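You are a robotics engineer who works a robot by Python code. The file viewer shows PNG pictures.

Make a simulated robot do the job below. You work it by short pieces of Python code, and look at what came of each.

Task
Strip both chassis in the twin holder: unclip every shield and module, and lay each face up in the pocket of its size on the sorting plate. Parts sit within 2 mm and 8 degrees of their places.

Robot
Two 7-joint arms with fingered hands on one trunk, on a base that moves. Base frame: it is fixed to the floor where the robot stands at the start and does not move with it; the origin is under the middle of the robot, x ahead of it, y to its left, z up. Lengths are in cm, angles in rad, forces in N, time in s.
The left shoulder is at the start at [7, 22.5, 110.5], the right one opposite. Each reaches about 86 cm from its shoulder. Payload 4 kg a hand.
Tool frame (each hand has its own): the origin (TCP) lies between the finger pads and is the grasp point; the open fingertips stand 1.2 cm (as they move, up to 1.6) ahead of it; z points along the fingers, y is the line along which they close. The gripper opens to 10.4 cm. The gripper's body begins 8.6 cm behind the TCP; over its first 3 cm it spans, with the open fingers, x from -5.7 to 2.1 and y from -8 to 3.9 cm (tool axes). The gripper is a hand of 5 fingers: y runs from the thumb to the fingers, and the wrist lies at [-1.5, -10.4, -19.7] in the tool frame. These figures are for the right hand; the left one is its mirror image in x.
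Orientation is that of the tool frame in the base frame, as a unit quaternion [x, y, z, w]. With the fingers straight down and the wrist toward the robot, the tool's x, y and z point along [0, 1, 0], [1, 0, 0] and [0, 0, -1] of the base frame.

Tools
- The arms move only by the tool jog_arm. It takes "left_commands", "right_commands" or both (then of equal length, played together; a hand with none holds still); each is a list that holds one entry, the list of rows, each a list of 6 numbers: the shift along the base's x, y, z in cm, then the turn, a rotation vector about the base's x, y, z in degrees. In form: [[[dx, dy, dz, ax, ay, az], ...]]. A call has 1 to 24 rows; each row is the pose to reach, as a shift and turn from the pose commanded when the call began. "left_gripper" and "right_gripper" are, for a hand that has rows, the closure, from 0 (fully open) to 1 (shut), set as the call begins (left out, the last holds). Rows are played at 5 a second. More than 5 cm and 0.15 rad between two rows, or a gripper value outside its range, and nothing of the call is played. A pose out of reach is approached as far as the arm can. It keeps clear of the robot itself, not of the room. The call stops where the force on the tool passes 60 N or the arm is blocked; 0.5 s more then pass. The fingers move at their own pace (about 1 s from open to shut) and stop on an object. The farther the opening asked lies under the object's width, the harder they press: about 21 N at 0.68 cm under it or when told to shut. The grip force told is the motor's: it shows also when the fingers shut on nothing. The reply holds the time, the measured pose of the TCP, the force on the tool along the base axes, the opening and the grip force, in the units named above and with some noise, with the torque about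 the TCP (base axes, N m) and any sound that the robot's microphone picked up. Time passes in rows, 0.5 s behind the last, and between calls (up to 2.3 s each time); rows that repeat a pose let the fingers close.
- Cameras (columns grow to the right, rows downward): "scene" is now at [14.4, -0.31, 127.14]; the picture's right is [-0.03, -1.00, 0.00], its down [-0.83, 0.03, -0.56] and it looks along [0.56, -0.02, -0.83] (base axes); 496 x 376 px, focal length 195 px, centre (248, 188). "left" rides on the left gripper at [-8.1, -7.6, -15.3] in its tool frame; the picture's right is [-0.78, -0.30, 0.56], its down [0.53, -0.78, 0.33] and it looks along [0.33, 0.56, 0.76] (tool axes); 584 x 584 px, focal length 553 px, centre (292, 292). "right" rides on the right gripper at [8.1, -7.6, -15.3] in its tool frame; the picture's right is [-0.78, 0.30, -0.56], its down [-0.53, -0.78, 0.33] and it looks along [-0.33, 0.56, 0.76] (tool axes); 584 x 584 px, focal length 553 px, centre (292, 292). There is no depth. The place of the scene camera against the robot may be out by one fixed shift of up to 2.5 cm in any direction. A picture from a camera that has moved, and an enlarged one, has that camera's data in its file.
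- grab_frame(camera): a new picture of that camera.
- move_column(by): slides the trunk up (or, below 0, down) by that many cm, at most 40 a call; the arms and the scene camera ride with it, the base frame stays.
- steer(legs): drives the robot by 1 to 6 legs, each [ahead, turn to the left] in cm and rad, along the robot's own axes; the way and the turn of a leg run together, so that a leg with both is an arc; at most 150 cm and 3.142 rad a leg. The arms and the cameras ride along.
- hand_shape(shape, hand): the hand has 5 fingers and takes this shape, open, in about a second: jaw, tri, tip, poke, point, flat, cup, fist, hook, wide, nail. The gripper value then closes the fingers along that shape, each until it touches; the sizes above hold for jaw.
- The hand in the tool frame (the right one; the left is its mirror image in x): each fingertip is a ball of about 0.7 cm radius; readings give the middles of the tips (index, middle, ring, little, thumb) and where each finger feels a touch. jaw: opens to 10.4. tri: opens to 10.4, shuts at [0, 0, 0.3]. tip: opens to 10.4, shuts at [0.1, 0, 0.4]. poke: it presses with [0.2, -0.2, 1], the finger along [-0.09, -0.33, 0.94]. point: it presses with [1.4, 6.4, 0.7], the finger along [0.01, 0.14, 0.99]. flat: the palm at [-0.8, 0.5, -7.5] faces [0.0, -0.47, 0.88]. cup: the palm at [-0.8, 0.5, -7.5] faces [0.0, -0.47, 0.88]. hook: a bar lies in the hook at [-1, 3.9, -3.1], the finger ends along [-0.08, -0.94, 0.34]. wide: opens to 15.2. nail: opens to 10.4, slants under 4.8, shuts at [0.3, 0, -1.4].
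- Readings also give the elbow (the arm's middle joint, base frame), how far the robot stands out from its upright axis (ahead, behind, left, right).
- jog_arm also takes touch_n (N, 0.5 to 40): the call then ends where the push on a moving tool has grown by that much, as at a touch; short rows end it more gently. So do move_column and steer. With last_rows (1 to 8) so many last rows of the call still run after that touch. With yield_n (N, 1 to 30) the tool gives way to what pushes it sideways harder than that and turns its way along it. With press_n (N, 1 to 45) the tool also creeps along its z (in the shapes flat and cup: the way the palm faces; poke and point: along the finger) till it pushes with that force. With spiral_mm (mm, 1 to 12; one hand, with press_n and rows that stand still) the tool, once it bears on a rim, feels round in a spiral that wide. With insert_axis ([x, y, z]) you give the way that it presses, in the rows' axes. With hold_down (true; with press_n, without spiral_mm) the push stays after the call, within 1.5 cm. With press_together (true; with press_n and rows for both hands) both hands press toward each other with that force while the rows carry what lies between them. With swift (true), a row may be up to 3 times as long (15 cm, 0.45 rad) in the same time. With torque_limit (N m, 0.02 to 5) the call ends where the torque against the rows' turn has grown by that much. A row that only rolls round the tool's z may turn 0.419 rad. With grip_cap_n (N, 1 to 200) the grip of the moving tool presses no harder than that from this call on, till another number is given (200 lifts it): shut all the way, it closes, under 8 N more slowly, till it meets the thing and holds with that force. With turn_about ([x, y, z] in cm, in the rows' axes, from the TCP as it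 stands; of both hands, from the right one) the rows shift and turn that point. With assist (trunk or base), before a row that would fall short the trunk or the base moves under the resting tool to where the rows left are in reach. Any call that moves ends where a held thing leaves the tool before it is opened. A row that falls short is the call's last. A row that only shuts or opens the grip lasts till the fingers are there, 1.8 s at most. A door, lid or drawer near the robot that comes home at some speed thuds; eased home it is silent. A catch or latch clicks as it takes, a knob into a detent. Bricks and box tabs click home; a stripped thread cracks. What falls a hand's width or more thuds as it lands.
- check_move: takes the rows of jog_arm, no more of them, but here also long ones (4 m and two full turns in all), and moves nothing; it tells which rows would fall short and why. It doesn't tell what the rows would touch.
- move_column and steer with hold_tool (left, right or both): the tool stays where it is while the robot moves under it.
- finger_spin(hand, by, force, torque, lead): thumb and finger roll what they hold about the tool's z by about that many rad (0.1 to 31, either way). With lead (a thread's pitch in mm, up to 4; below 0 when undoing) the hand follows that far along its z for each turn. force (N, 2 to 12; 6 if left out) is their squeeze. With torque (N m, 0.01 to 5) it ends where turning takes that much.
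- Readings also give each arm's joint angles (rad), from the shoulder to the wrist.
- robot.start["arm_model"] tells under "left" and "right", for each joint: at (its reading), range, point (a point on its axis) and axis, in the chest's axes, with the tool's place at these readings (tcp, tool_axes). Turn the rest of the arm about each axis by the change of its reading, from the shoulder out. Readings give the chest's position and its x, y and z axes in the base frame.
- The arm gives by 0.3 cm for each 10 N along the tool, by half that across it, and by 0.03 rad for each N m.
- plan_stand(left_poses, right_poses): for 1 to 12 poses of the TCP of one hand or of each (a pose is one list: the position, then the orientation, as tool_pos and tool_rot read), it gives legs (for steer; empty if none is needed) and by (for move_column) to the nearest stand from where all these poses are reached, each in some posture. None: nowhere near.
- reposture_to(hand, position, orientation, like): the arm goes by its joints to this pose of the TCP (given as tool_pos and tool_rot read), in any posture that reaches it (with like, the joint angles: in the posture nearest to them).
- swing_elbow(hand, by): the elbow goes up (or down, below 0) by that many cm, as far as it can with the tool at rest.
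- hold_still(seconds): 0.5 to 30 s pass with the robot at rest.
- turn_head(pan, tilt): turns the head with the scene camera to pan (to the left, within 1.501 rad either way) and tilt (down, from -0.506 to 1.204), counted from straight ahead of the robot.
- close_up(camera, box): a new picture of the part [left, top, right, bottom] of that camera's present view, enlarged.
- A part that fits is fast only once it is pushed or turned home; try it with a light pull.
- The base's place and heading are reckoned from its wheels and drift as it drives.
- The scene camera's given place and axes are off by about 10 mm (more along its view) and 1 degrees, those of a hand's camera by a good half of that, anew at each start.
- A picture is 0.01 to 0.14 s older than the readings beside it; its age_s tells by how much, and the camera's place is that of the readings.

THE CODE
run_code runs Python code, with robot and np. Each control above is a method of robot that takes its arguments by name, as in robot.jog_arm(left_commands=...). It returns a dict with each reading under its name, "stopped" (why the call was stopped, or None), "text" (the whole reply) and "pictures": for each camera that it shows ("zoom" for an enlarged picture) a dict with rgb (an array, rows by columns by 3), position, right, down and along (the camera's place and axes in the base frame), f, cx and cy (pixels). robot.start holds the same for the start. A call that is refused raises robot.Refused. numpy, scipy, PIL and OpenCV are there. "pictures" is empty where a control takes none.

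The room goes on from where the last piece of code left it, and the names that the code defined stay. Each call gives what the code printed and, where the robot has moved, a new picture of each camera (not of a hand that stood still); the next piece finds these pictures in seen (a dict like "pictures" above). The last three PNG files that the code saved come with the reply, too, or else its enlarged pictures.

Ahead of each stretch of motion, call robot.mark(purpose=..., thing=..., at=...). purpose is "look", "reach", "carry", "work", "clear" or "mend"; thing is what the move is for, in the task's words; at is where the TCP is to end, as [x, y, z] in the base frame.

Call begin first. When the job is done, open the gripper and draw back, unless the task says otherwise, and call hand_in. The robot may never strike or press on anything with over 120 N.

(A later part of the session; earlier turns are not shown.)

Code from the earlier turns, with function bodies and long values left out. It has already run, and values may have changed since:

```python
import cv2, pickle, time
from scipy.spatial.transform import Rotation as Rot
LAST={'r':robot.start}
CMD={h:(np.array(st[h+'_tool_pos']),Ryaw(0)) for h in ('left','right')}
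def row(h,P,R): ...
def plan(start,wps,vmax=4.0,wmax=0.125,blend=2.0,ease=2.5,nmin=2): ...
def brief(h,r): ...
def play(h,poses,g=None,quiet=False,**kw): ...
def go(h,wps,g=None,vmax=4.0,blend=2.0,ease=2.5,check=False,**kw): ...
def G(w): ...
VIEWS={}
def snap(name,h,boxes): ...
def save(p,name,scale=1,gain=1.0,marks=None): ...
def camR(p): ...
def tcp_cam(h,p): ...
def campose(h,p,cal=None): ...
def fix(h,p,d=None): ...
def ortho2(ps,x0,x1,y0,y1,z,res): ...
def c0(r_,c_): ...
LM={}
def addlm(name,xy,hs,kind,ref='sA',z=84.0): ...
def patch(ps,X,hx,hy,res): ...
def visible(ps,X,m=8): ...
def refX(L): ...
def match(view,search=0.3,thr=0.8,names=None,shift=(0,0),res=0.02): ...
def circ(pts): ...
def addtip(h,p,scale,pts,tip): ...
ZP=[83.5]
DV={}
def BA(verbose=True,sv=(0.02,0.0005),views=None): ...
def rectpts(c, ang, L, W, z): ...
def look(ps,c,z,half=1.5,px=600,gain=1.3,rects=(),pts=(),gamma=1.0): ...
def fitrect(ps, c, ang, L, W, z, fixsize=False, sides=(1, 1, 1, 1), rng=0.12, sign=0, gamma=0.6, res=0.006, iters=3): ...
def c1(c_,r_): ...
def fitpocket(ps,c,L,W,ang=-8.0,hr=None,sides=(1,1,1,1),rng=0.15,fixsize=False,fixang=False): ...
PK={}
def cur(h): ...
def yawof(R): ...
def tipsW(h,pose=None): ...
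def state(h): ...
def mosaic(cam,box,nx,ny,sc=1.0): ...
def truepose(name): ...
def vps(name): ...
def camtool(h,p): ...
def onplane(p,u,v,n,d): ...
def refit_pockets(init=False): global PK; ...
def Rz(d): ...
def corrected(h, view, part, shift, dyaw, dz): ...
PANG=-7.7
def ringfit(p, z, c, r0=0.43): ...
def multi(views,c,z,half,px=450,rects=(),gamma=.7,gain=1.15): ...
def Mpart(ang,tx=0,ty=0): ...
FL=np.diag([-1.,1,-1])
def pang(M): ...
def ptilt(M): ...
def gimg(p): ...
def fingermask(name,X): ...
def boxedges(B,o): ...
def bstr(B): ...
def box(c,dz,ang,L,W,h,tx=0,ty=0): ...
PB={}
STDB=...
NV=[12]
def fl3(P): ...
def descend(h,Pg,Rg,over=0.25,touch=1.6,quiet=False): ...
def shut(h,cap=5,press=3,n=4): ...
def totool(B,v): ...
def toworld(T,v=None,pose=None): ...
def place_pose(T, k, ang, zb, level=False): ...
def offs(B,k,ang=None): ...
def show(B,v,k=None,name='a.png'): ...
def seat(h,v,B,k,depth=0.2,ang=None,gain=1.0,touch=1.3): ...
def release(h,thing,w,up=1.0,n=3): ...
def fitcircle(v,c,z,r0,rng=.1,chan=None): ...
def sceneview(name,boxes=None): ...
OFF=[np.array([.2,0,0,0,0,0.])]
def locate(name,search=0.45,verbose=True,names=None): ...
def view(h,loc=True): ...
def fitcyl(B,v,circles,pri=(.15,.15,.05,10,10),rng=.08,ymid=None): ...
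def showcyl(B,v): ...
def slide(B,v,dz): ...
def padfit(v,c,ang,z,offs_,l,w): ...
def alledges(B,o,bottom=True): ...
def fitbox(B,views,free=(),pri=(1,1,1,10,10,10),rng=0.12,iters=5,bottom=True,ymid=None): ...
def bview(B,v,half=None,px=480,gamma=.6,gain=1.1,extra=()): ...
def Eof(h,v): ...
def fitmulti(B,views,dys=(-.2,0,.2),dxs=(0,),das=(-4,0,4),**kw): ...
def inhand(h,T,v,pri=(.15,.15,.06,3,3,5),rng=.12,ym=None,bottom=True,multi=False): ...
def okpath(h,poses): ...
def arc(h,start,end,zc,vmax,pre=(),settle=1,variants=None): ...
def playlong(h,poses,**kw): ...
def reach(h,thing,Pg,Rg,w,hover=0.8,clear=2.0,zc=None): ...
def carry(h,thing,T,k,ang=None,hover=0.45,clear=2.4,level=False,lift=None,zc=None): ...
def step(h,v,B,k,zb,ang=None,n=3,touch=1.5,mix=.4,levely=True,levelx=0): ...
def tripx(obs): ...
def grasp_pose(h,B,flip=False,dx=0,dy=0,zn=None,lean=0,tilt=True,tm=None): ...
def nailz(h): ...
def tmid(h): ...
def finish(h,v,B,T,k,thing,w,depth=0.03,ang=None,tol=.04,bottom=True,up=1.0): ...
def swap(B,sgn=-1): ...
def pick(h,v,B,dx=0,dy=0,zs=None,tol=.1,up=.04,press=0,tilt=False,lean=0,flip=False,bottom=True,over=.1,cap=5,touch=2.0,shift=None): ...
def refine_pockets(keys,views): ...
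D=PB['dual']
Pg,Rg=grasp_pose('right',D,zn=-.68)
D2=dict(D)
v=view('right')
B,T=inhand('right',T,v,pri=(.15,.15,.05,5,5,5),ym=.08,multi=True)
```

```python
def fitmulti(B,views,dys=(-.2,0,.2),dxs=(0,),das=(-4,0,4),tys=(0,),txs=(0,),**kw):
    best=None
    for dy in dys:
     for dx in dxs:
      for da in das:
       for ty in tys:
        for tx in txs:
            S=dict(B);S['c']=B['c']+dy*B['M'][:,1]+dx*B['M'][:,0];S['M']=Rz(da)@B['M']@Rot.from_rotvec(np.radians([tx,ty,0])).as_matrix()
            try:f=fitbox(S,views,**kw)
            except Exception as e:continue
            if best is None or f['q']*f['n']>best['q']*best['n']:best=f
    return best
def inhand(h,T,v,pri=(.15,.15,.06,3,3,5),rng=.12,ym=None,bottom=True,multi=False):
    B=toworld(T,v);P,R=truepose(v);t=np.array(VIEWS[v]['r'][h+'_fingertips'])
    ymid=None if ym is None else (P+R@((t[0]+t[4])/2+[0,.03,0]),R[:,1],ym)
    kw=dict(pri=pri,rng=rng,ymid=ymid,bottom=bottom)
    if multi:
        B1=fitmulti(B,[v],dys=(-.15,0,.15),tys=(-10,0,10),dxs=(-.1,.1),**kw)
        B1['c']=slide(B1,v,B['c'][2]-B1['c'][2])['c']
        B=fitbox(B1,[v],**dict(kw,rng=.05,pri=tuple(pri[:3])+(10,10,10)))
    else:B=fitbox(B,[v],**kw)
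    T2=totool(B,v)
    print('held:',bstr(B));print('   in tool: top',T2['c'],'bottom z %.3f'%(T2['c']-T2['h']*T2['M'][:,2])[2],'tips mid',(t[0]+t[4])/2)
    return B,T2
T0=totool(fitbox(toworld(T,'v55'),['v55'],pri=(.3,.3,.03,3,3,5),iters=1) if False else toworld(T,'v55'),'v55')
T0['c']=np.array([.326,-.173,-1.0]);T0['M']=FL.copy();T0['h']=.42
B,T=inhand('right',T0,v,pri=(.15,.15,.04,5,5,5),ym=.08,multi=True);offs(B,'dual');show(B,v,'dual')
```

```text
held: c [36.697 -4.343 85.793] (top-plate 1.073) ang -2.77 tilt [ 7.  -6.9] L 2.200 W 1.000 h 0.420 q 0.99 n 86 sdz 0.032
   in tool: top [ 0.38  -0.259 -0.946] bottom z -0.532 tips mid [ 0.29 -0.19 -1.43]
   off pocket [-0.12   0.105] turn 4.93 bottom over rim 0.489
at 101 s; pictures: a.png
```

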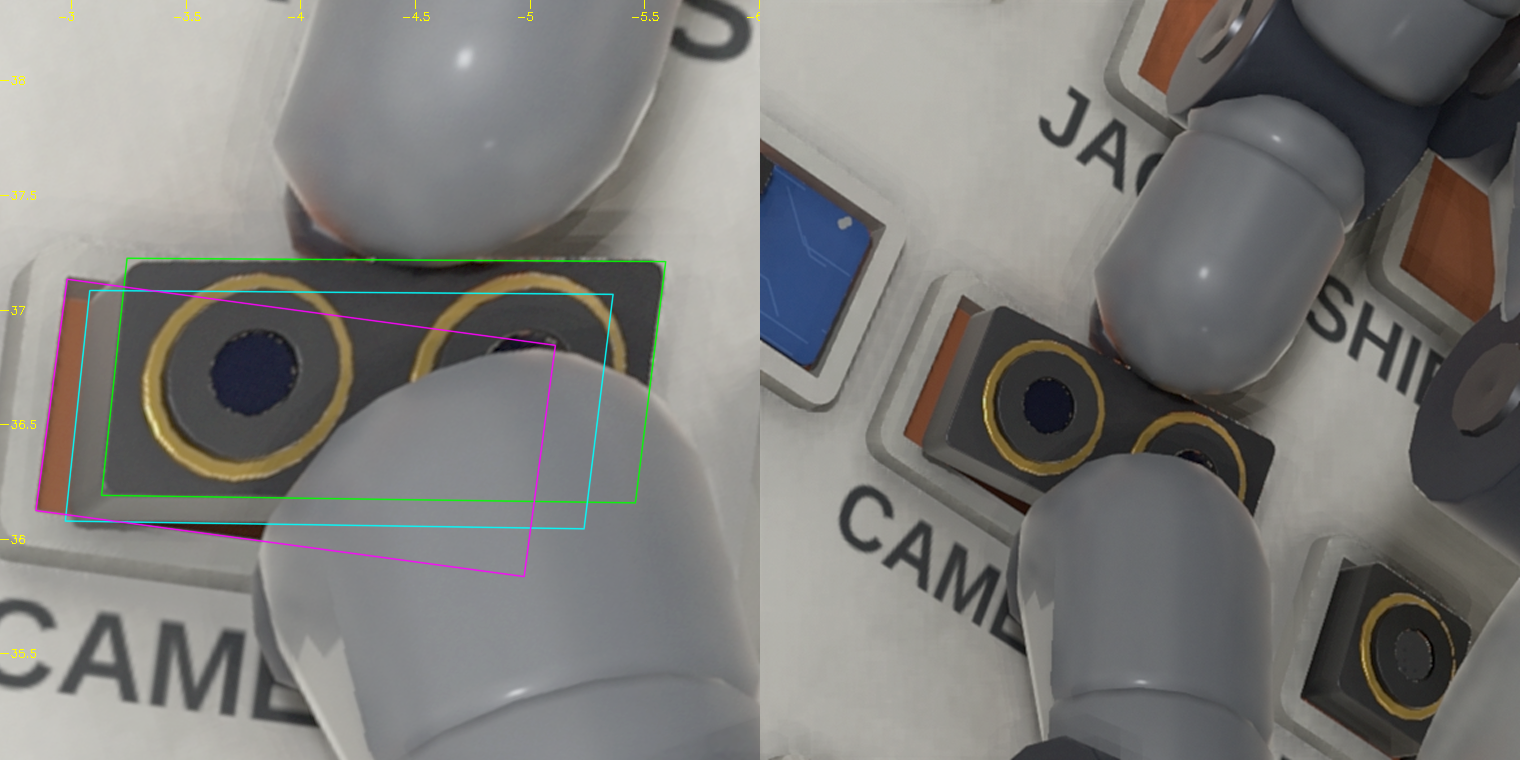

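```python
B['h']=T['h']=.44
r=step('right',v,B,'dual',0.15,n=4)
v=view('right');B,T=inhand('right',T,v,pri=(.1,.1,.02,3,3,3),rng=.08);offs(B,'dual');show(B,v,'dual')
```

```text
off pocket [-0.118  0.103] turn 4.93 bottom over rim 0.470
t 102.6 stop None P [36.74 -4.62 84.5 ] cmd-err [-0.025  0.213  0.118] rot-err [-0.11  0.32  0.07] F [-0.1, 0.7, -0.9] w 0.47 gf 5.3 tips [0.41, 0.83, -1.31] [0.17, -1.21, -1.55] q [1.494, 0.314, -2.244, 2.274, -2.669, 1.497, -0.682]
   | left_mean force: [0.15, -0.13, -0.1]
   | right_mean force: [0.01, -0.01, 0.32]
   | right_touch: [[-0.05, 0.29, -0.78], -, -, -, [-0.04, -0.71, -0.87]]
   | right joints allow a turn about the tool's z of: [5.411, -0.175]
v57 n 14 med 0.0007 bad [] P [37.041 -4.767 84.525] yaw -8.57 vs cmd [0.275 0.066 0.143] [0.01 0.21 0.16] dv [ 0.206 -0.081 -0.023]
held: c [36.837 -4.391 85.511] (top-plate 0.791) ang -4.39 tilt [4.5 6.9] L 2.200 W 1.000 h 0.440 q 0.85 n 87 sdz 0.019
   in tool: top [ 0.457 -0.263 -0.936] bottom z -0.497 tips mid [ 0.29 -0.19 -1.43]
   off pocket [0.011 0.161] turn 3.31 bottom over rim 0.185
at 103 s; pictures: scene, right, a.png
```

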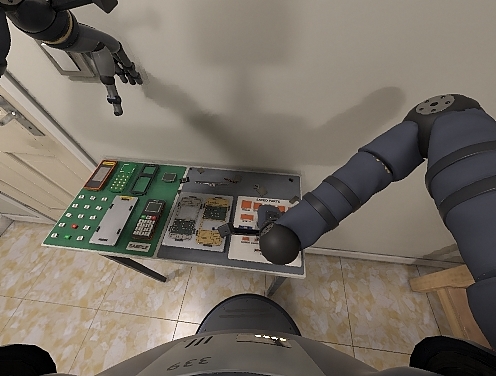

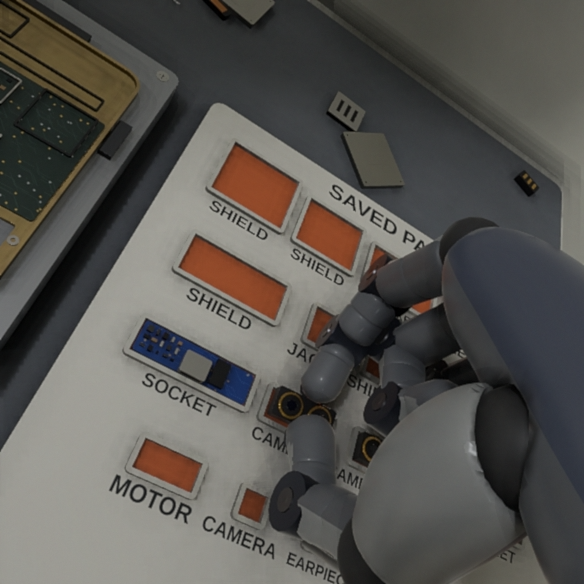

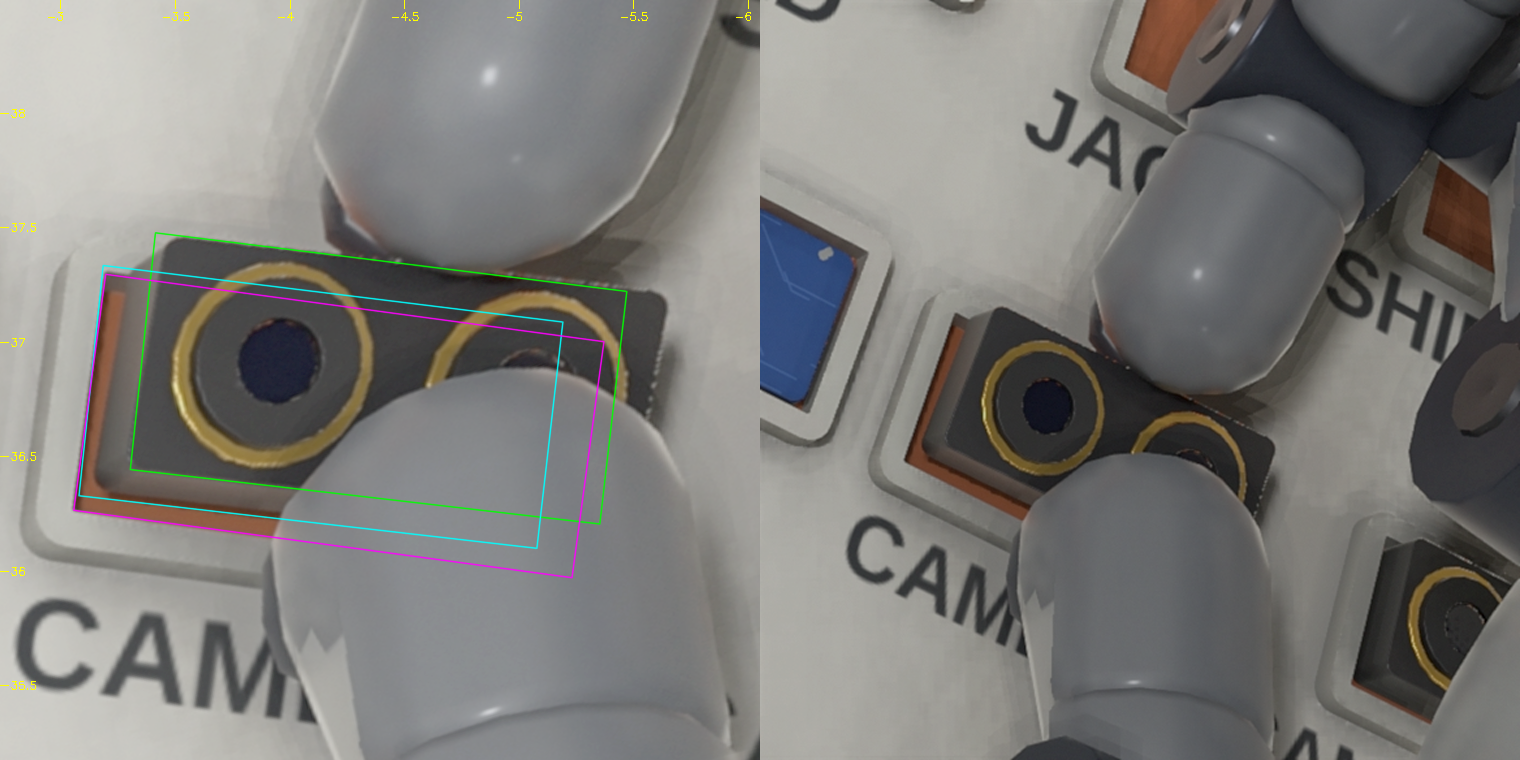

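```python
B56,T=inhand('right',T0,'v56',pri=(.15,.15,.04,5,5,5),ym=.08,multi=True);T['h']=.44
B,T=inhand('right',T,v,pri=(.05,.05,.01,1,1,1),rng=.035);offs(B,'dual');show(B,v,'dual','c.png')
def finish(h,v,B,T,k,thing,w,depth=0.03,ang=None,tol=.04,bottom=True,up=1.0):
    r=seat(h,v,B,k,depth,ang=ang,gain=.7,touch=1.8)
    v=view(h);B,T=inhand(h,T,v,pri=(.07,.07,.015,1,1.5,2),rng=.04,bottom=bottom and depth<.06);d,da,cb=offs(B,k,ang)
    e=Mpart(PANG)[:2,:2].T@d;a_=np.radians(abs(da));big=max(B['L'],B['W'])
    ok=np.abs(e).max()+a_*big/2*.5<tol+.012 and B['q']>.75
    show(B,v,k,'a.png')
    if ok:
        release(h,thing,w,up=up);v=view(h)
        Bc=dict(B);Bc['c']=np.r_[PK[k][0],ZP[0]+B['h']];Bc['M']=Mpart(PANG if ang is None else ang)
        Bc=fitbox(Bc,[v],pri=(.1,.1,.05,3,3,3),bottom=False,rng=.06);print('lies:',bstr(Bc));show(Bc,v,k,'b.png')
    else: print('NOT released')
    return v,B,T
if B['q']>.85 and abs(ptilt(B['M'])[1])<1.5: v,B,T=finish('right',v,B,T,'dual','dual camera module',1.4,depth=.08)
```

```text
held: c [36.697 -4.343 85.793] (top-plate 1.073) ang -2.77 tilt [ 7.  -6.9] L 2.200 W 1.000 h 0.420 q 0.99 n 86 sdz 0.032
   in tool: top [ 0.38  -0.259 -0.946] bottom z -0.532 tips mid [ 0.29 -0.19 -1.43]
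held: c [36.824 -4.468 85.511] (top-plate 0.791) ang -7.18 tilt [ 5.5 -0.7] L 2.200 W 1.000 h 0.440 q 0.99 n 85 sdz 0.010
   in tool: top [ 0.379 -0.265 -0.946] bottom z -0.512 tips mid [ 0.29 -0.19 -1.43]
   off pocket [0.    0.022] turn 0.52 bottom over rim 0.183
   off pocket [0.    0.022] turn 0.52 bottom over rim 0.183
t 104.5 stop stopped in row 5 (right hand): the force on the tool changed by as much as was asked; the commanded pose now lies on the row's line, as far along as the tool got P [36.67 -4.75 84.31] cmd-err [-0.092  0.1    0.191] rot-err [-0.02  0.42  0.11] F [-0.4, 0.2, 0.9] w 0.54 gf 5.1 tips [0.44, 0.86, -1.42] [0.31, -1.31, -1.52] q [1.487, 0.312, -2.244, 2.271, -2.67, 1.501, -0.677]
   | right_touch: [[0.02, 0.27, -0.91], -, -, -, [0.1, -0.8, -0.78]]
   | right joints allow a turn about the tool's z of: [5.411, -0.349]
   | stopped in row 5 (right hand): the force on the tool changed by as much as was asked; the commanded pose now lies on the row's line, as far along as the tool got
v58 n 14 med 0.0007 bad [] P [37.013 -4.806 84.325] yaw -9.06 vs cmd [0.25  0.044 0.152] [-0.01  0.24  0.2 ] dv [ 0.308 -0.109 -0.042]
held: c [36.772 -4.5   85.311] (top-plate 0.591) ang -8.68 tilt [6.8 1. ] L 2.200 W 1.000 h 0.440 q 0.93 n 70 sdz 0.015
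   in tool: top [ 0.38  -0.292 -0.946] bottom z -0.512 tips mid [ 0.375 -0.225 -1.47 ]
   off pocket [-0.04   0.001] turn -0.98 bottom over rim -0.016
t 106.6 stop None P [36.68 -4.68 85.3 ] cmd-err [-0.082  0.17   0.127] rot-err [-0.02  0.42  0.11] F [-0.6, 0.1, 0.9] w 1.48 gf 0.0 tips [0.34, 1.48, -1.38] [0.18, -1.53, -1.49] q [1.51, 0.319, -2.229, 2.29, -2.648, 1.506, -0.684]
   | right joints allow a turn about the tool's z of: [5.411, -0.349]
v59 n 13 med 0.0004 bad [] P [37.125 -4.827 85.302] yaw -9.06 vs cmd [0.362 0.023 0.129] [-0.03  0.21  0.2 ] dv [ 0.233 -0.074 -0.032]
lies: c [36.891 -4.549 85.159] (top-plate 0.439) ang -8.65 tilt [-3. -1.] L 2.200 W 1.000 h 0.440 q 1.00 n 70 sdz 0.048
at 107 s; pictures: scene, right, c.png, a.png, b.png
```

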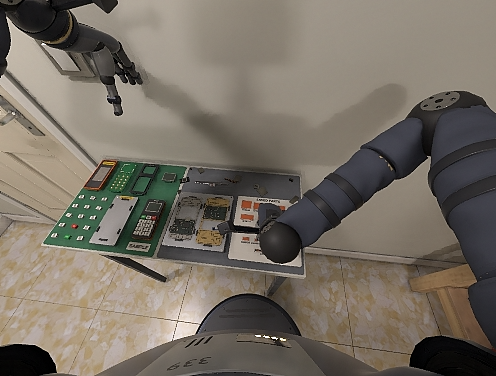

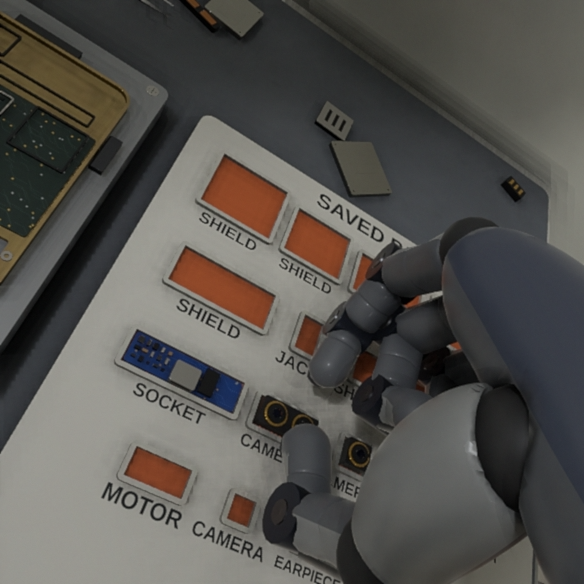

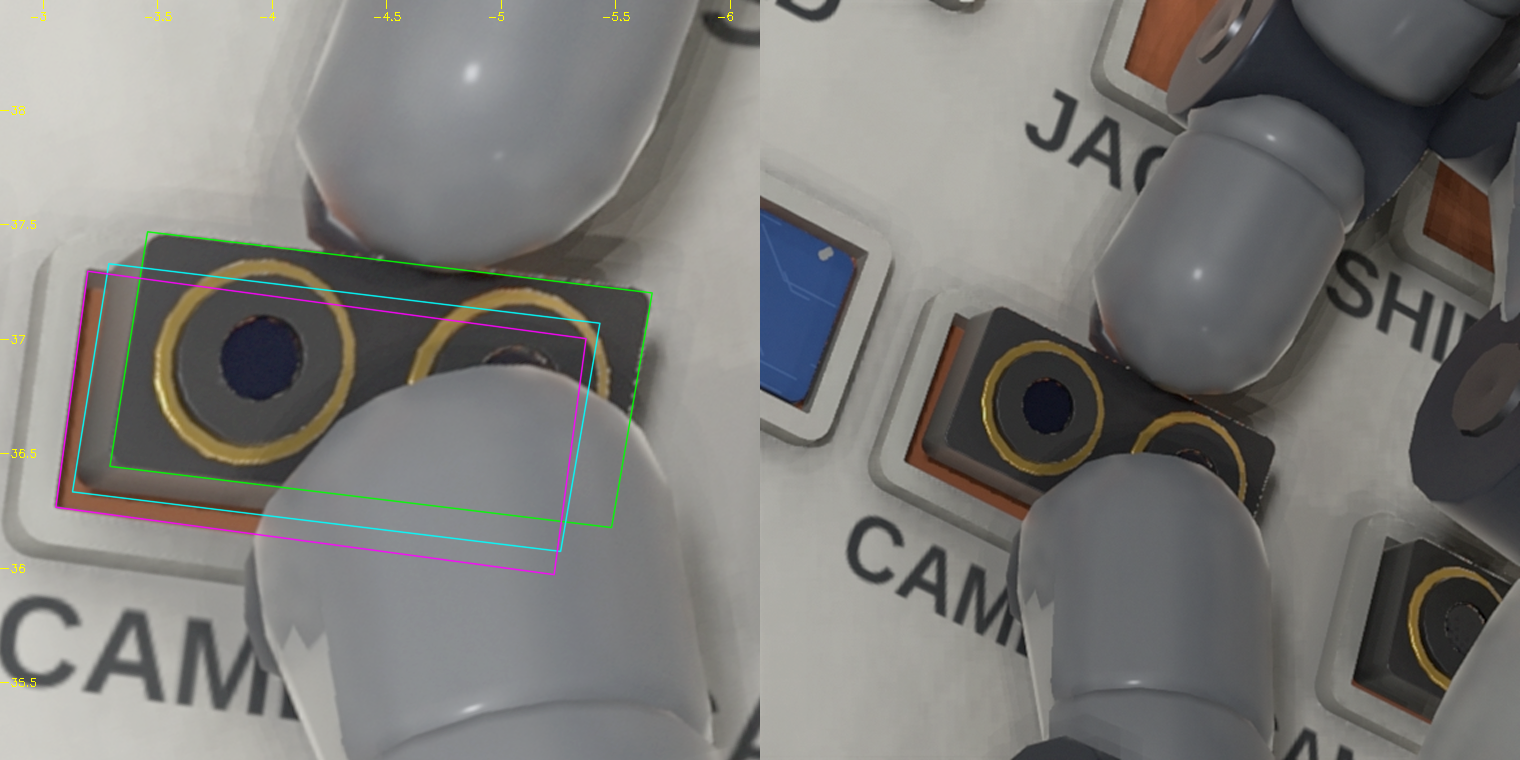

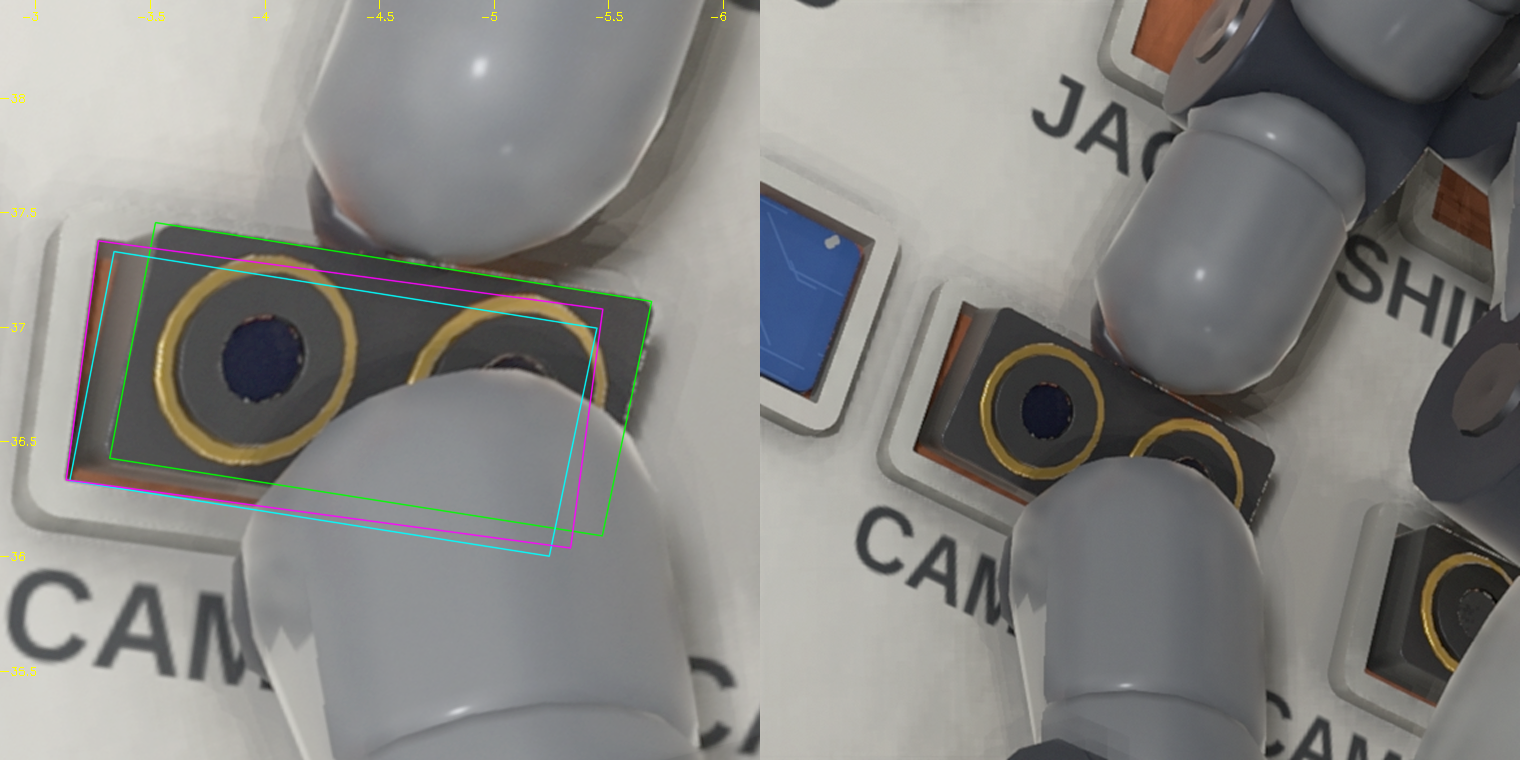

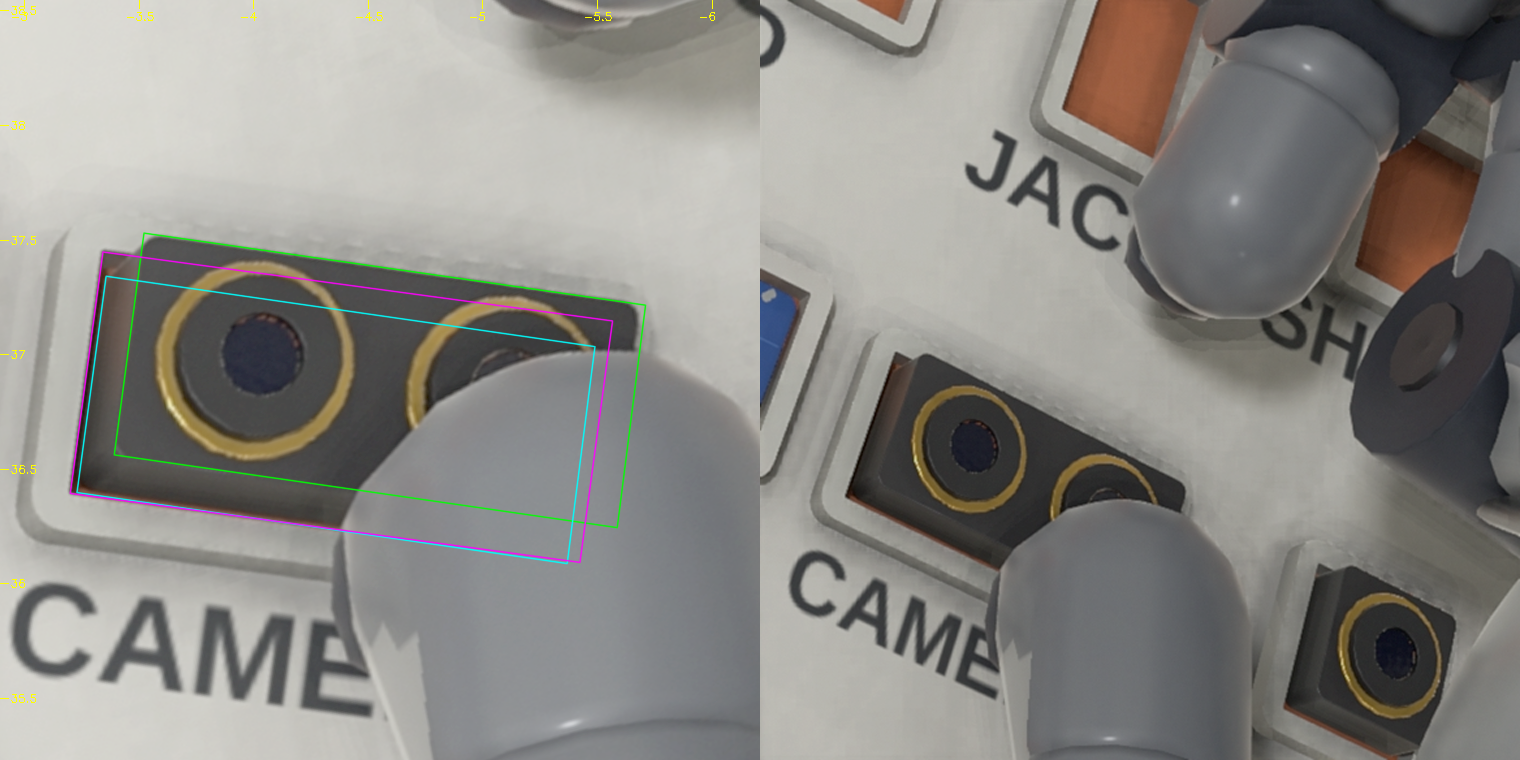

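```python
S2=fitbox(PB['socketS'],['sA','v13','v16','v14'],pri=(1,1,.2,1,1,5),bottom=False,rng=.06);S2['M']=Mpart(pang(S2['M']));S2['h']=.12;print(bstr(S2))
Pg,Rg=grasp_pose('right',S2,zn=-.68)
r=reach('right','small socket board',Pg,Rg,1.3,hover=.75,clear=1.9)
v=view('right');D2=dict(S2);D2['c']=S2['c']+[.28,-.03,0]
B=fitmulti(D2,[v],pri=(.3,.3,.01,1,1,3),dxs=(-.1,0,.1),dys=(-.1,0,.1),das=(0,),bottom=False);print(bstr(B));show(B,v)
```

```text
c [36.957  7.81  85.568] (top-plate 0.848) ang 6.62 tilt [ 0. -0.] L 2.600 W 0.900 h 0.120 q 0.98 n 311 sdz 0.009
t 108.5 stop None P [37.15  7.65 85.74] cmd-err [0.121 0.113 0.222] rot-err [ 0.09 -0.08 -0.13] F [-0.6, 0.4, -0.5] w 1.48 gf 0.1 tips [0.34, 1.48, -1.38] [0.31, -1.49, -1.51] q [1.477, -0.021, -2.075, 2.002, -2.47, 1.487, -0.993]
   | right joints allow a turn about the tool's z of: [5.236, -1.92]
v60 no landmarks; P [37.417  7.582 85.686] vs cmd [0.388 0.045 0.168]
c [37.148  7.769 85.567] (top-plate 0.847) ang 5.93 tilt [-0.9  0. ] L 2.600 W 0.900 h 0.120 q 1.00 n 56 sdz 0.010
at 108 s; pictures: scene, right, a.png
```

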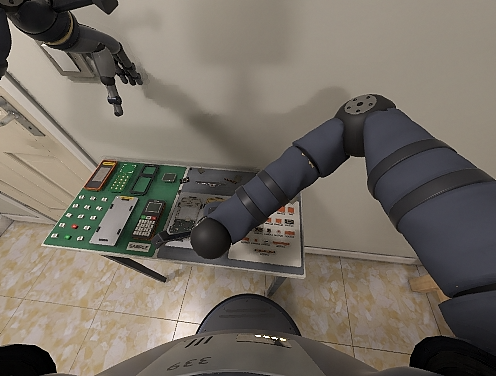

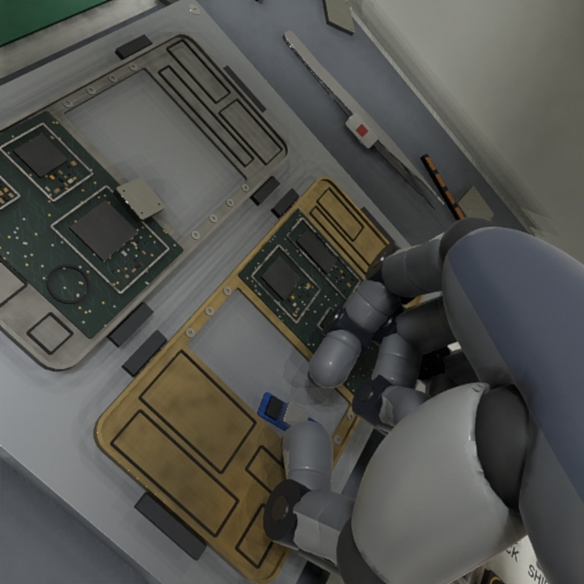

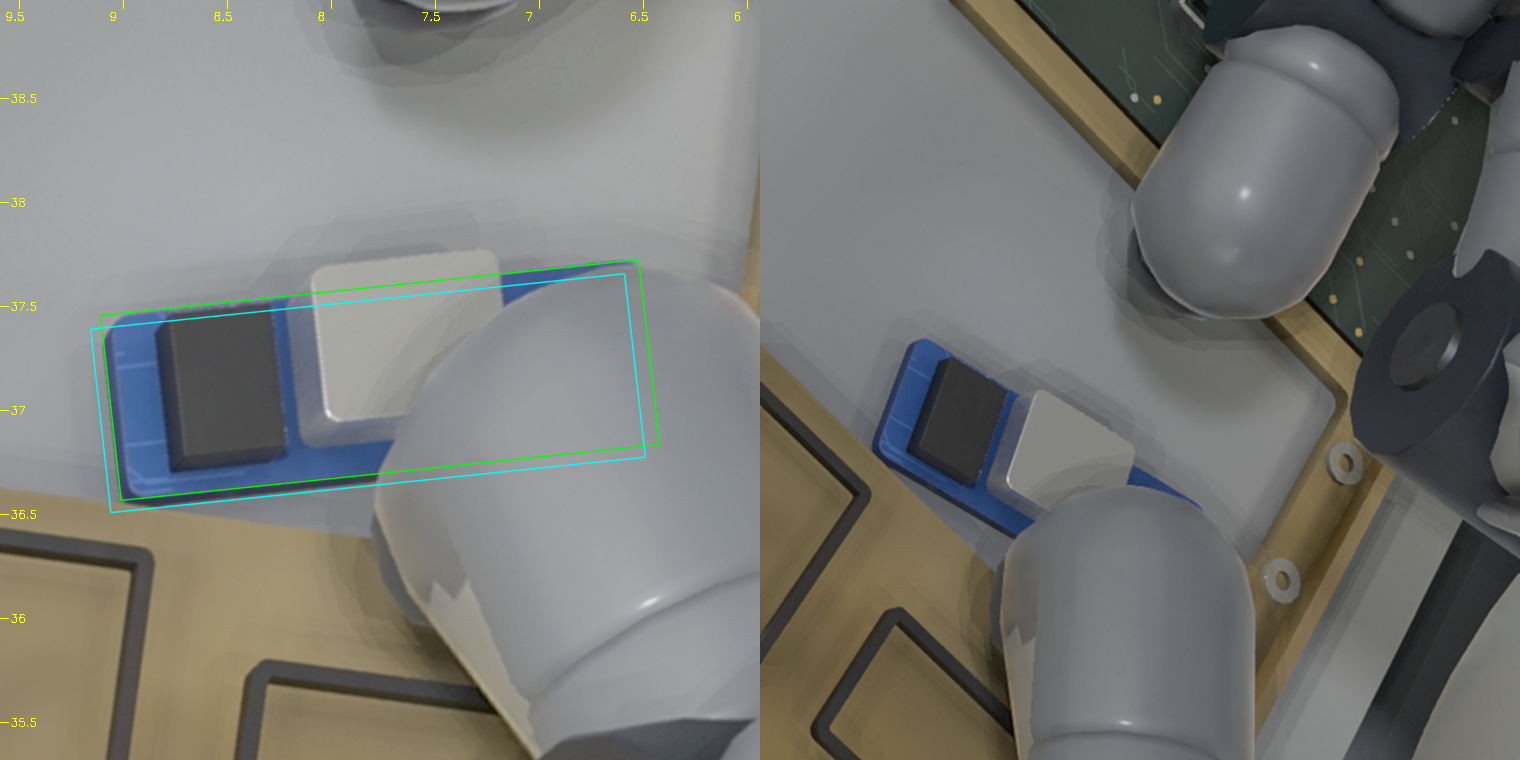

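```python
B['h']=.1
v,B,T=pick('right',v,B,dy=.12,over=0.25,press=2.0,bottom=False,shift=Eof('right',v)*[.85,.6,.8],tol=.08)
```

```text
t 110.1 stop stopped in row 6 (right hand): the force on the tool changed by as much as was asked; the commanded pose now lies on the row's line, as far along as the tool got P [37.01  7.58 84.97] cmd-err [0.036 0.149 0.642] rot-err [ 0.02 -0.32  0.07] F [0.1, 0.0, -0.4] w 1.5 gf 0.0 tips [0.34, 1.48, -1.38] [0.13, -1.38, -1.5] q [1.457, -0.016, -2.079, 1.997, -2.487, 1.494, -0.99]
   | right_touch: [-, -, -, -, [0.31, -1.57, -0.76]]
   | right joints allow a turn about the tool's z of: [5.236, -1.92]
   | stopped in row 6 (right hand): the force on the tool changed by as much as was asked; the commanded pose now lies on the row's line, as far along as the tool got
v61 no landmarks; P [37.354  7.5   84.98 ] vs cmd [0.38  0.069 0.   ]
vs goal [0.05  0.042 0.195]
NOT shut
at 110 s; pictures: scene, right, a.png
```

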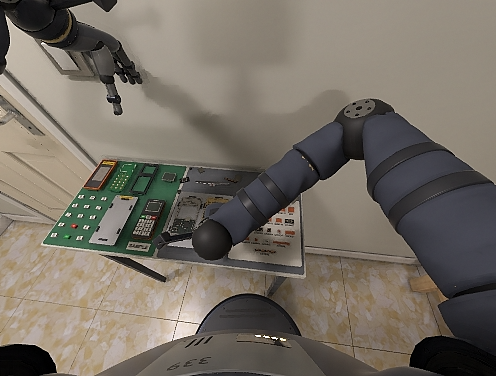

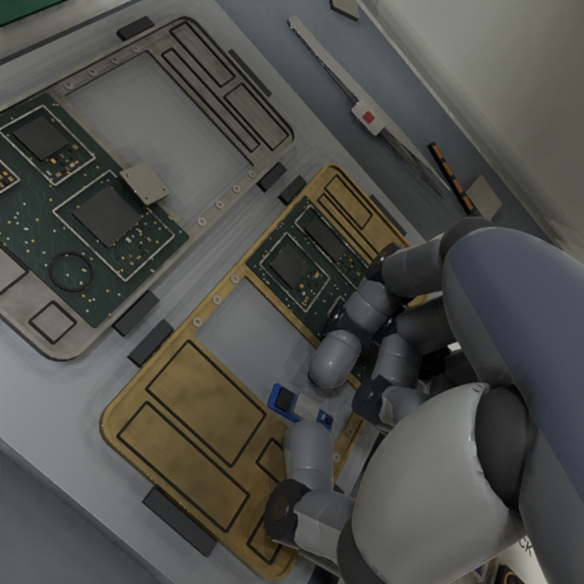

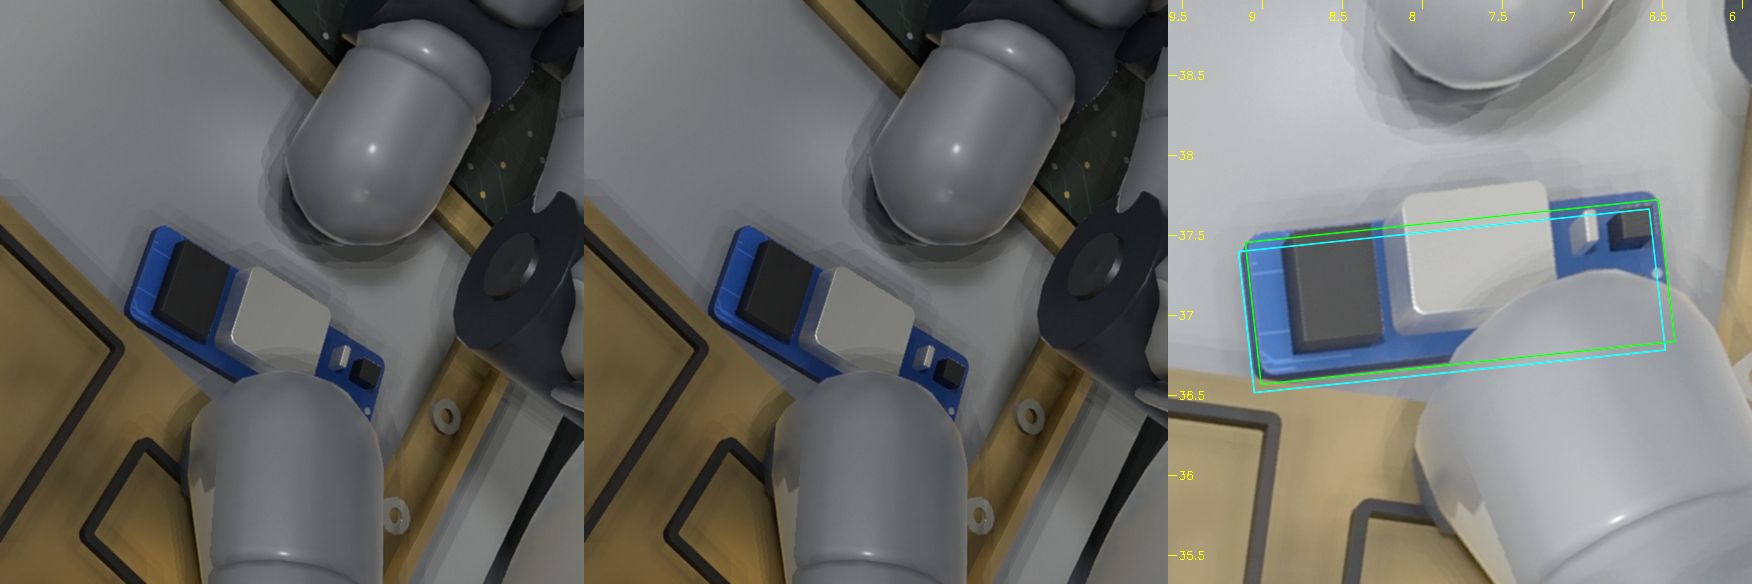

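```python
z=ZP[0]+.8;res=.03
im=ortho2(vps('sA'),31,50,4,23,z,res);g=cv2.cvtColor(im,cv2.COLOR_RGB2GRAY)
mask=np.zeros_like(g)
def tp(x,y):return (int((23-y)/res),int((50-x)/res))
cv2.fillPoly(mask,[np.array([tp(49,20),tp(47,4.3),tp(31.3,6.3),tp(33.3,22)])],255)
for c_,r_ in (((37,7.8),1.9),((43.5,5.2),1.8),((40,16.5),1.5)): cv2.circle(mask,tp(*c_),int(r_/res),0,-1)
pts=cv2.goodFeaturesToTrack(cv2.GaussianBlur(g,(0,0),1.5),110,.02,int(1.0/res),mask=mask,blockSize=11)[:,0]
HOLD=[]
for i,(c_,r_) in enumerate(pts):
    n='h%d'%i;addlm(n,[50-(r_+.5)*res,23-(c_+.5)*res],(.4,.4),'hold',z=z);LM[n]['alive']=False;HOLD.append(n)
DVP={k:DV[k].copy() for k in DV}
late=['v60','v61','v42','v45','v56']
for vv in late: DV[vv]=np.zeros(6)
early=['sB','v13','v7']
def miniBA(names,free,fixed):
    names=[n for n in names if len([vv for vv in LM[n]['obs'] if vv in free+fixed])>=2]
    ob=[(i,vv,LM[n]['obs'][vv]) for i,n in enumerate(names) for vv in LM[n]['obs'] if vv in free+fixed]
    vs=free+fixed;cp={vv:campose(VIEWS[vv]['h'],VIEWS[vv]['ps'][0]) for vv in vs}
    oi=np.array([o[0] for o in ob]);ov=np.array([vs.index(o[1]) for o in ob]);od=np.array([o[2] for o in ob])
    O=np.array([cp[vv][0] for vv in vs]);RR=np.array([cp[vv][1] for vv in vs]);fx=np.array([DV[vv] for vv in fixed]);nf=len(free)
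    def rs(x):
        dv=np.vstack([x[:6*nf].reshape(-1,6),fx]);X=x[6*nf:].reshape(-1,3)
        R=Rot.from_rotvec(dv[:,3:]).as_matrix()@RR;D=np.einsum('nji,nj->ni',R[ov],X[oi]-(O+dv[:,:3])[ov]);return D[:,:2]-od[:,:2]/od[:,2:]*D[:,2:]
    x=np.r_[np.concatenate([DV[vv] for vv in free]),np.concatenate([LM[n]['X'] for n in names])];w=np.ones(len(ob));x00=x.copy()
    def f(x):return np.r_[(rs(x)/.012*w[:,None]).ravel(),(x[:6*nf].reshape(-1,6)/np.r_[[.12]*3,[.003]*3]).ravel(),(x-x00)[6*nf:]/1.0]
    for it in range(7):
        if it>=1:w=1/np.sqrt(1+((rs(x)/.015)**2).sum(1)/4)
        r0=f(x);J=np.array([(f(x+1e-6*np.eye(1,len(x),j)[0])-r0)/1e-6 for j in range(len(x))]).T;x=x-np.linalg.solve(J.T@J,J.T@r0)
    e=np.linalg.norm(rs(x),axis=1)
    for i,vv in enumerate(free):DV[vv]=x[6*i:6*i+6].copy()
    for i,n in enumerate(names):LM[n]['X']=x[6*nf+3*i:6*nf+3*i+3].copy()
    for (i,vv,_),ee in zip(ob,e):
        if ee>.05 and vv!=LM[names[i]]['ref']:LM[names[i]]['obs'].pop(vv,None)
    print({vv:(int((ov==i).sum()),round(float(np.median(e[ov==i])),4)) for i,vv in enumerate(vs) if (ov==i).any()})
for rep,s_ in enumerate((.35,.15)):
    for vv in early+late: match(vv,s_,names=HOLD,thr=.8)
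    miniBA(HOLD,late,['sA']+early)
HG=[n for n in HOLD if len(LM[n]['obs'])>=3];print(len(HG),np.percentile([LM[n]['X'][2]-ZP[0] for n in HG],[5,25,50,75,95]))
for vv in late:print(vv,DV[vv][:3],DVP[vv][:3],np.degrees(DV[vv][3:]))
for vv in ('v42','v45','v56'):DV[vv]=DVP[vv]
print(truepose('v61')[0],truepose('v61')[0]-CMD['right'][0])
B=fitbox(dict(S2,h=.1),['v60','v61','v13','sA'],pri=(.3,.3,.2,3,3,3),bottom=False,rng=.07);print(bstr(B),'nails over board top',truepose('v61')[0][2]-nailz('right')-B['c'][2])
```

```text
{'v60': (51, 0.0026), 'v61': (50, 0.0031), 'v42': (25, 0.0037), 'v45': (25, 0.0033), 'v56': (11, 0.0038), 'sA': (85, 0.0039), 'sB': (85, 0.005), 'v13': (22, 0.0067)}
{'v60': (50, 0.0021), 'v61': (50, 0.0031), 'v42': (24, 0.0036), 'v45': (25, 0.0035), 'v56': (10, 0.0036), 'sA': (85, 0.0038), 'sB': (85, 0.0044), 'v13': (21, 0.0065)}
68 [0.865 0.907 0.935 1.013 1.056]
v60 [0.022 0.026 0.122] [ 0.241 -0.089  0.   ] [0.075 0.128 0.123]
v61 [-0.    -0.028  0.036] [ 0.241 -0.089  0.   ] [0.065 0.068 0.038]
v42 [ 0.024  0.125 -0.01 ] [ 0.265  0.038 -0.015] [-0.074  0.074  0.084]
v45 [ 0.003 -0.023  0.002] [ 0.243 -0.109 -0.01 ] [-0.069  0.081  0.079]
v56 [-0.052  0.05  -0.023] [ 0.181 -0.026  0.002] [-0.002  0.02   0.108]
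[37.087  7.571 84.997] [0.112 0.14  0.017]
c [36.967  7.81  85.535] (top-plate 0.815) ang 6.39 tilt [-1.1  0.8] L 2.600 W 0.900 h 0.100 q 1.00 n 210 sdz 0.008 nails over board top 0.14242546275777102
at 110 s; pictures: none, as the robot has not moved
```

```python
import inspect
print(bstr(B),CMD['right'][0],yawof(CMD['right'][1]),HG)
print(LAST['r']['text'])
ps=VIEWS['v61']['ps']
save(np.hstack([ps[0]['rgb'],ps[1]['rgb'],bview(B,'v61',px=584)]),'a.png',gain=1.2)
```

```text
c [36.967  7.81  85.535] (top-plate 0.815) ang 6.39 tilt [-1.1  0.8] L 2.600 W 0.900 h 0.100 q 1.00 n 210 sdz 0.008 [36.974  7.431 84.98 ] 5.931768090722509 ['h1', 'h3', 'h6', 'h8', 'h9', 'h11', 'h12', 'h13', 'h14', 'h15', 'h17', 'h18', 'h19', 'h20', 'h21', 'h22', 'h23', 'h24', 'h26', 'h28', 'h29', 'h30', 'h31', 'h32', 'h33', 'h34', 'h35', 'h36', 'h37', 'h38', 'h39', 'h40', 'h41', 'h43', 'h44', 'h45', 'h46', 'h47', 'h50', 'h51', 'h52', 'h54', 'h55', 'h57', 'h58', 'h59', 'h60', 'h61', 'h62', 'h65', 'h66', 'h67', 'h68', 'h69', 'h70', 'h72', 'h73', 'h74', 'h75', 'h76', 'h77', 'h78', 'h79', 'h80', 'h81', 'h82', 'h83', 'h84']
time_s: 110.1
left_tool_pos: [55.12, 23.91, 115.81]
left_tool_rot: [0.707, 0.707, 0.0, 0.0]
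left_wrist_force: [0.9, 0.0, 0.1]
left_ft_torque: [0.0, 0.01, 0.0]
left_gripper_width: 10.36
left_gripper_force: 0.1
left_shape: jaw
left_fingertips: [[-0.56, 5.83, 0.33], [1.11, 5.91, 0.41], [2.78, 5.99, -0.02], [4.23, 5.69, -1.96], [0.06, -5.84, 0.22]]
left_joint angles: [1.258, 0.792, -0.702, 1.916, 1.005, -1.827, 0.763]
left_elbow: [30.22, 45.0, 115.84]
right_tool_pos: [37.01, 7.58, 84.97]
right_tool_rot: [0.669, 0.743, 0.002, 0.002]
right_wrist_force: [0.1, 0.0, -0.4]
right_ft_torque: [-0.01, 0.01, -0.01]
right_gripper_width: 1.5
right_gripper_force: 0.0
right_shape: nail
right_fingertips: [[0.34, 1.48, -1.38], [-0.89, -0.38, -4.71], [-2.53, -0.74, -5.62], [-3.53, -0.76, -6.17], [0.13, -1.38, -1.5]]
right_touch: [-, -, -, -, [0.31, -1.57, -0.76]]
right_joint angles: [1.457, -0.016, -2.079, 1.997, -2.487, 1.494, -0.99]
right_elbow: [39.84, -20.17, 117.45]
right joints allow a turn about the tool's z of: [5.236, -1.92]
trunk travel left (down, up): [-71.6, 22.4]
robot x, y, heading: [0.2, -0.16, -0.0]
stands out: [62.7, 27.0, 53.2, 30.8]
chest position: [-0.01, -0.04, 122.15]
chest axes: [[1.0, 0.0, -0.0001], [0.0, 1.0, -0.0001], [0.0001, 0.0001, 1.0]]
head pan, tilt: [-0.033, 0.974]
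stopped in row 6 (right hand): the force on the tool changed by as much as was asked; the commanded pose now lies on the row's line, as far along as the tool got
at 110 s; pictures: a.png
```

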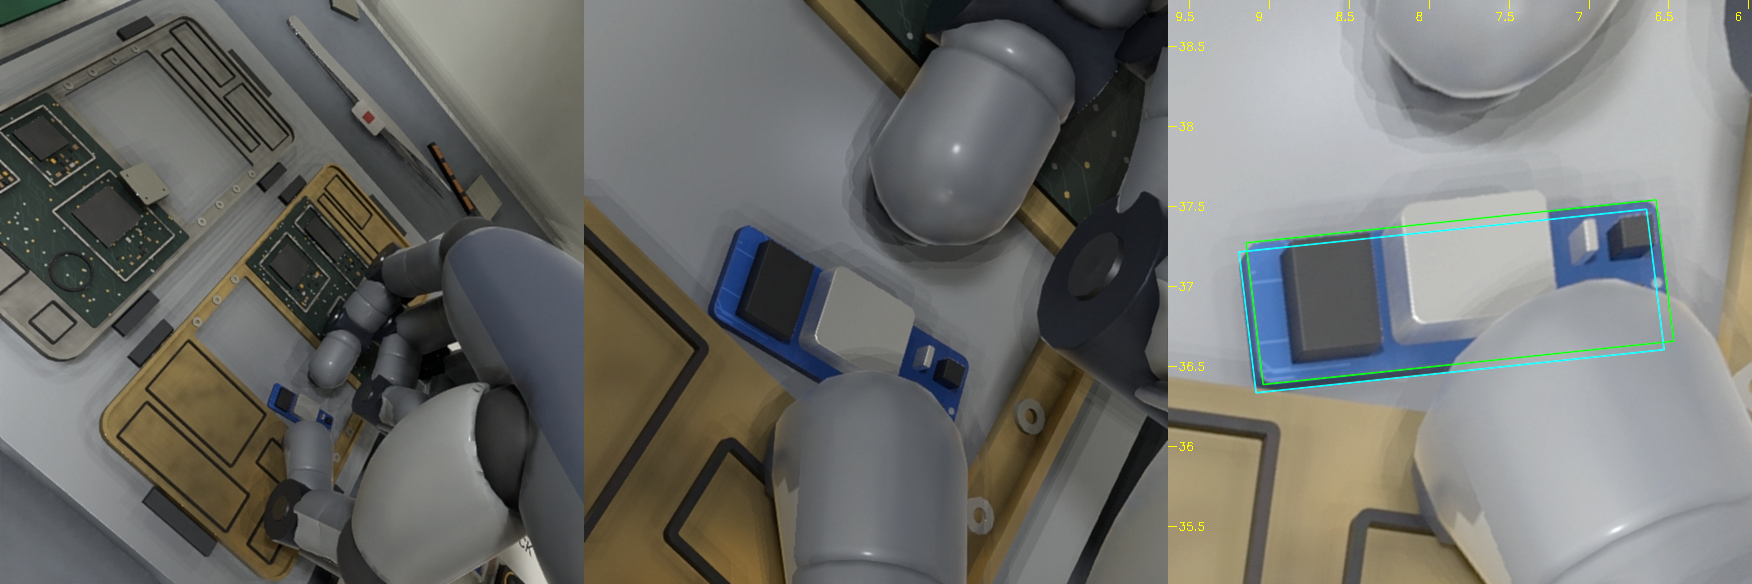

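```python
h='right'
def viewH(h):
    o=OFF[0].copy();OFF[0][:]=0
    NV[0]+=1;n='v%d'%NV[0];snap(n,h,STDB[h]);locate(n,names=HG);OFF[0][:]=o
    return n
P,R=CMD[h]
Pn=P+0.1*R[:,1]+[0,0,.03]
r=play(h,[(Pn,R)]*2+[(Pn-[0,0,.1],R),(Pn-[0,0,.2],R),(Pn-[0,0,.28],R)],g=G(0.8),touch_n=2.2)
if r['stopped']: CMD[h]=(np.r_[Pn[:2],cur(h)[0][2]],R)
v=viewH(h);Pv,Rv=truepose(v);print('nail z',Pv[2]-nailz(h),'board bottom',B['c'][2]-.1)
B=fitbox(B,[v],pri=(.1,.1,.02,2,2,3),rng=.06);print(bstr(B))
ps=VIEWS[v]['ps']
save(np.hstack([ps[0]['rgb'],ps[1]['rgb'],bview(B,v,px=584)]),'a.png',gain=1.2)
```

```text
t 112.0 stop stopped in row 5 (right hand): the force on the tool changed by as much as was asked; the commanded pose now lies on the row's line, as far along as the tool got P [36.95  7.63 84.94] cmd-err [-0.124  0.189  0.21 ] rot-err [ 0.02 -0.32  0.07] F [0.8, -0.3, 1.7] w 0.74 gf 0.0 tips [0.34, 1.09, -1.34] [0.21, -1.05, -1.5] q [1.456, -0.017, -2.082, 1.993, -2.489, 1.491, -0.99]
   | right_touch: [-, -, -, -, [0.23, -1.1, -0.77]]
   | right joints allow a turn about the tool's z of: [5.236, -1.92]
   | stopped in row 5 (right hand): the force on the tool changed by as much as was asked; the commanded pose now lies on the row's line, as far along as the tool got
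v62 n 52 med 0.0038 bad ['h82'] P [37.125  7.615 84.865] yaw 6.06 vs cmd [0.052 0.174 0.023] [ 0.02 -0.04  0.13] dv [0.123 0.021 0.043]
nail z 85.50482785890496 board bottom 85.4347517832325
c [36.968  7.814 85.535] (top-plate 0.815) ang 6.29 tilt [-1.   0.7] L 2.600 W 0.900 h 0.100 q 1.00 n 80 sdz 0.020
at 112 s; pictures: scene, right, a.png
```

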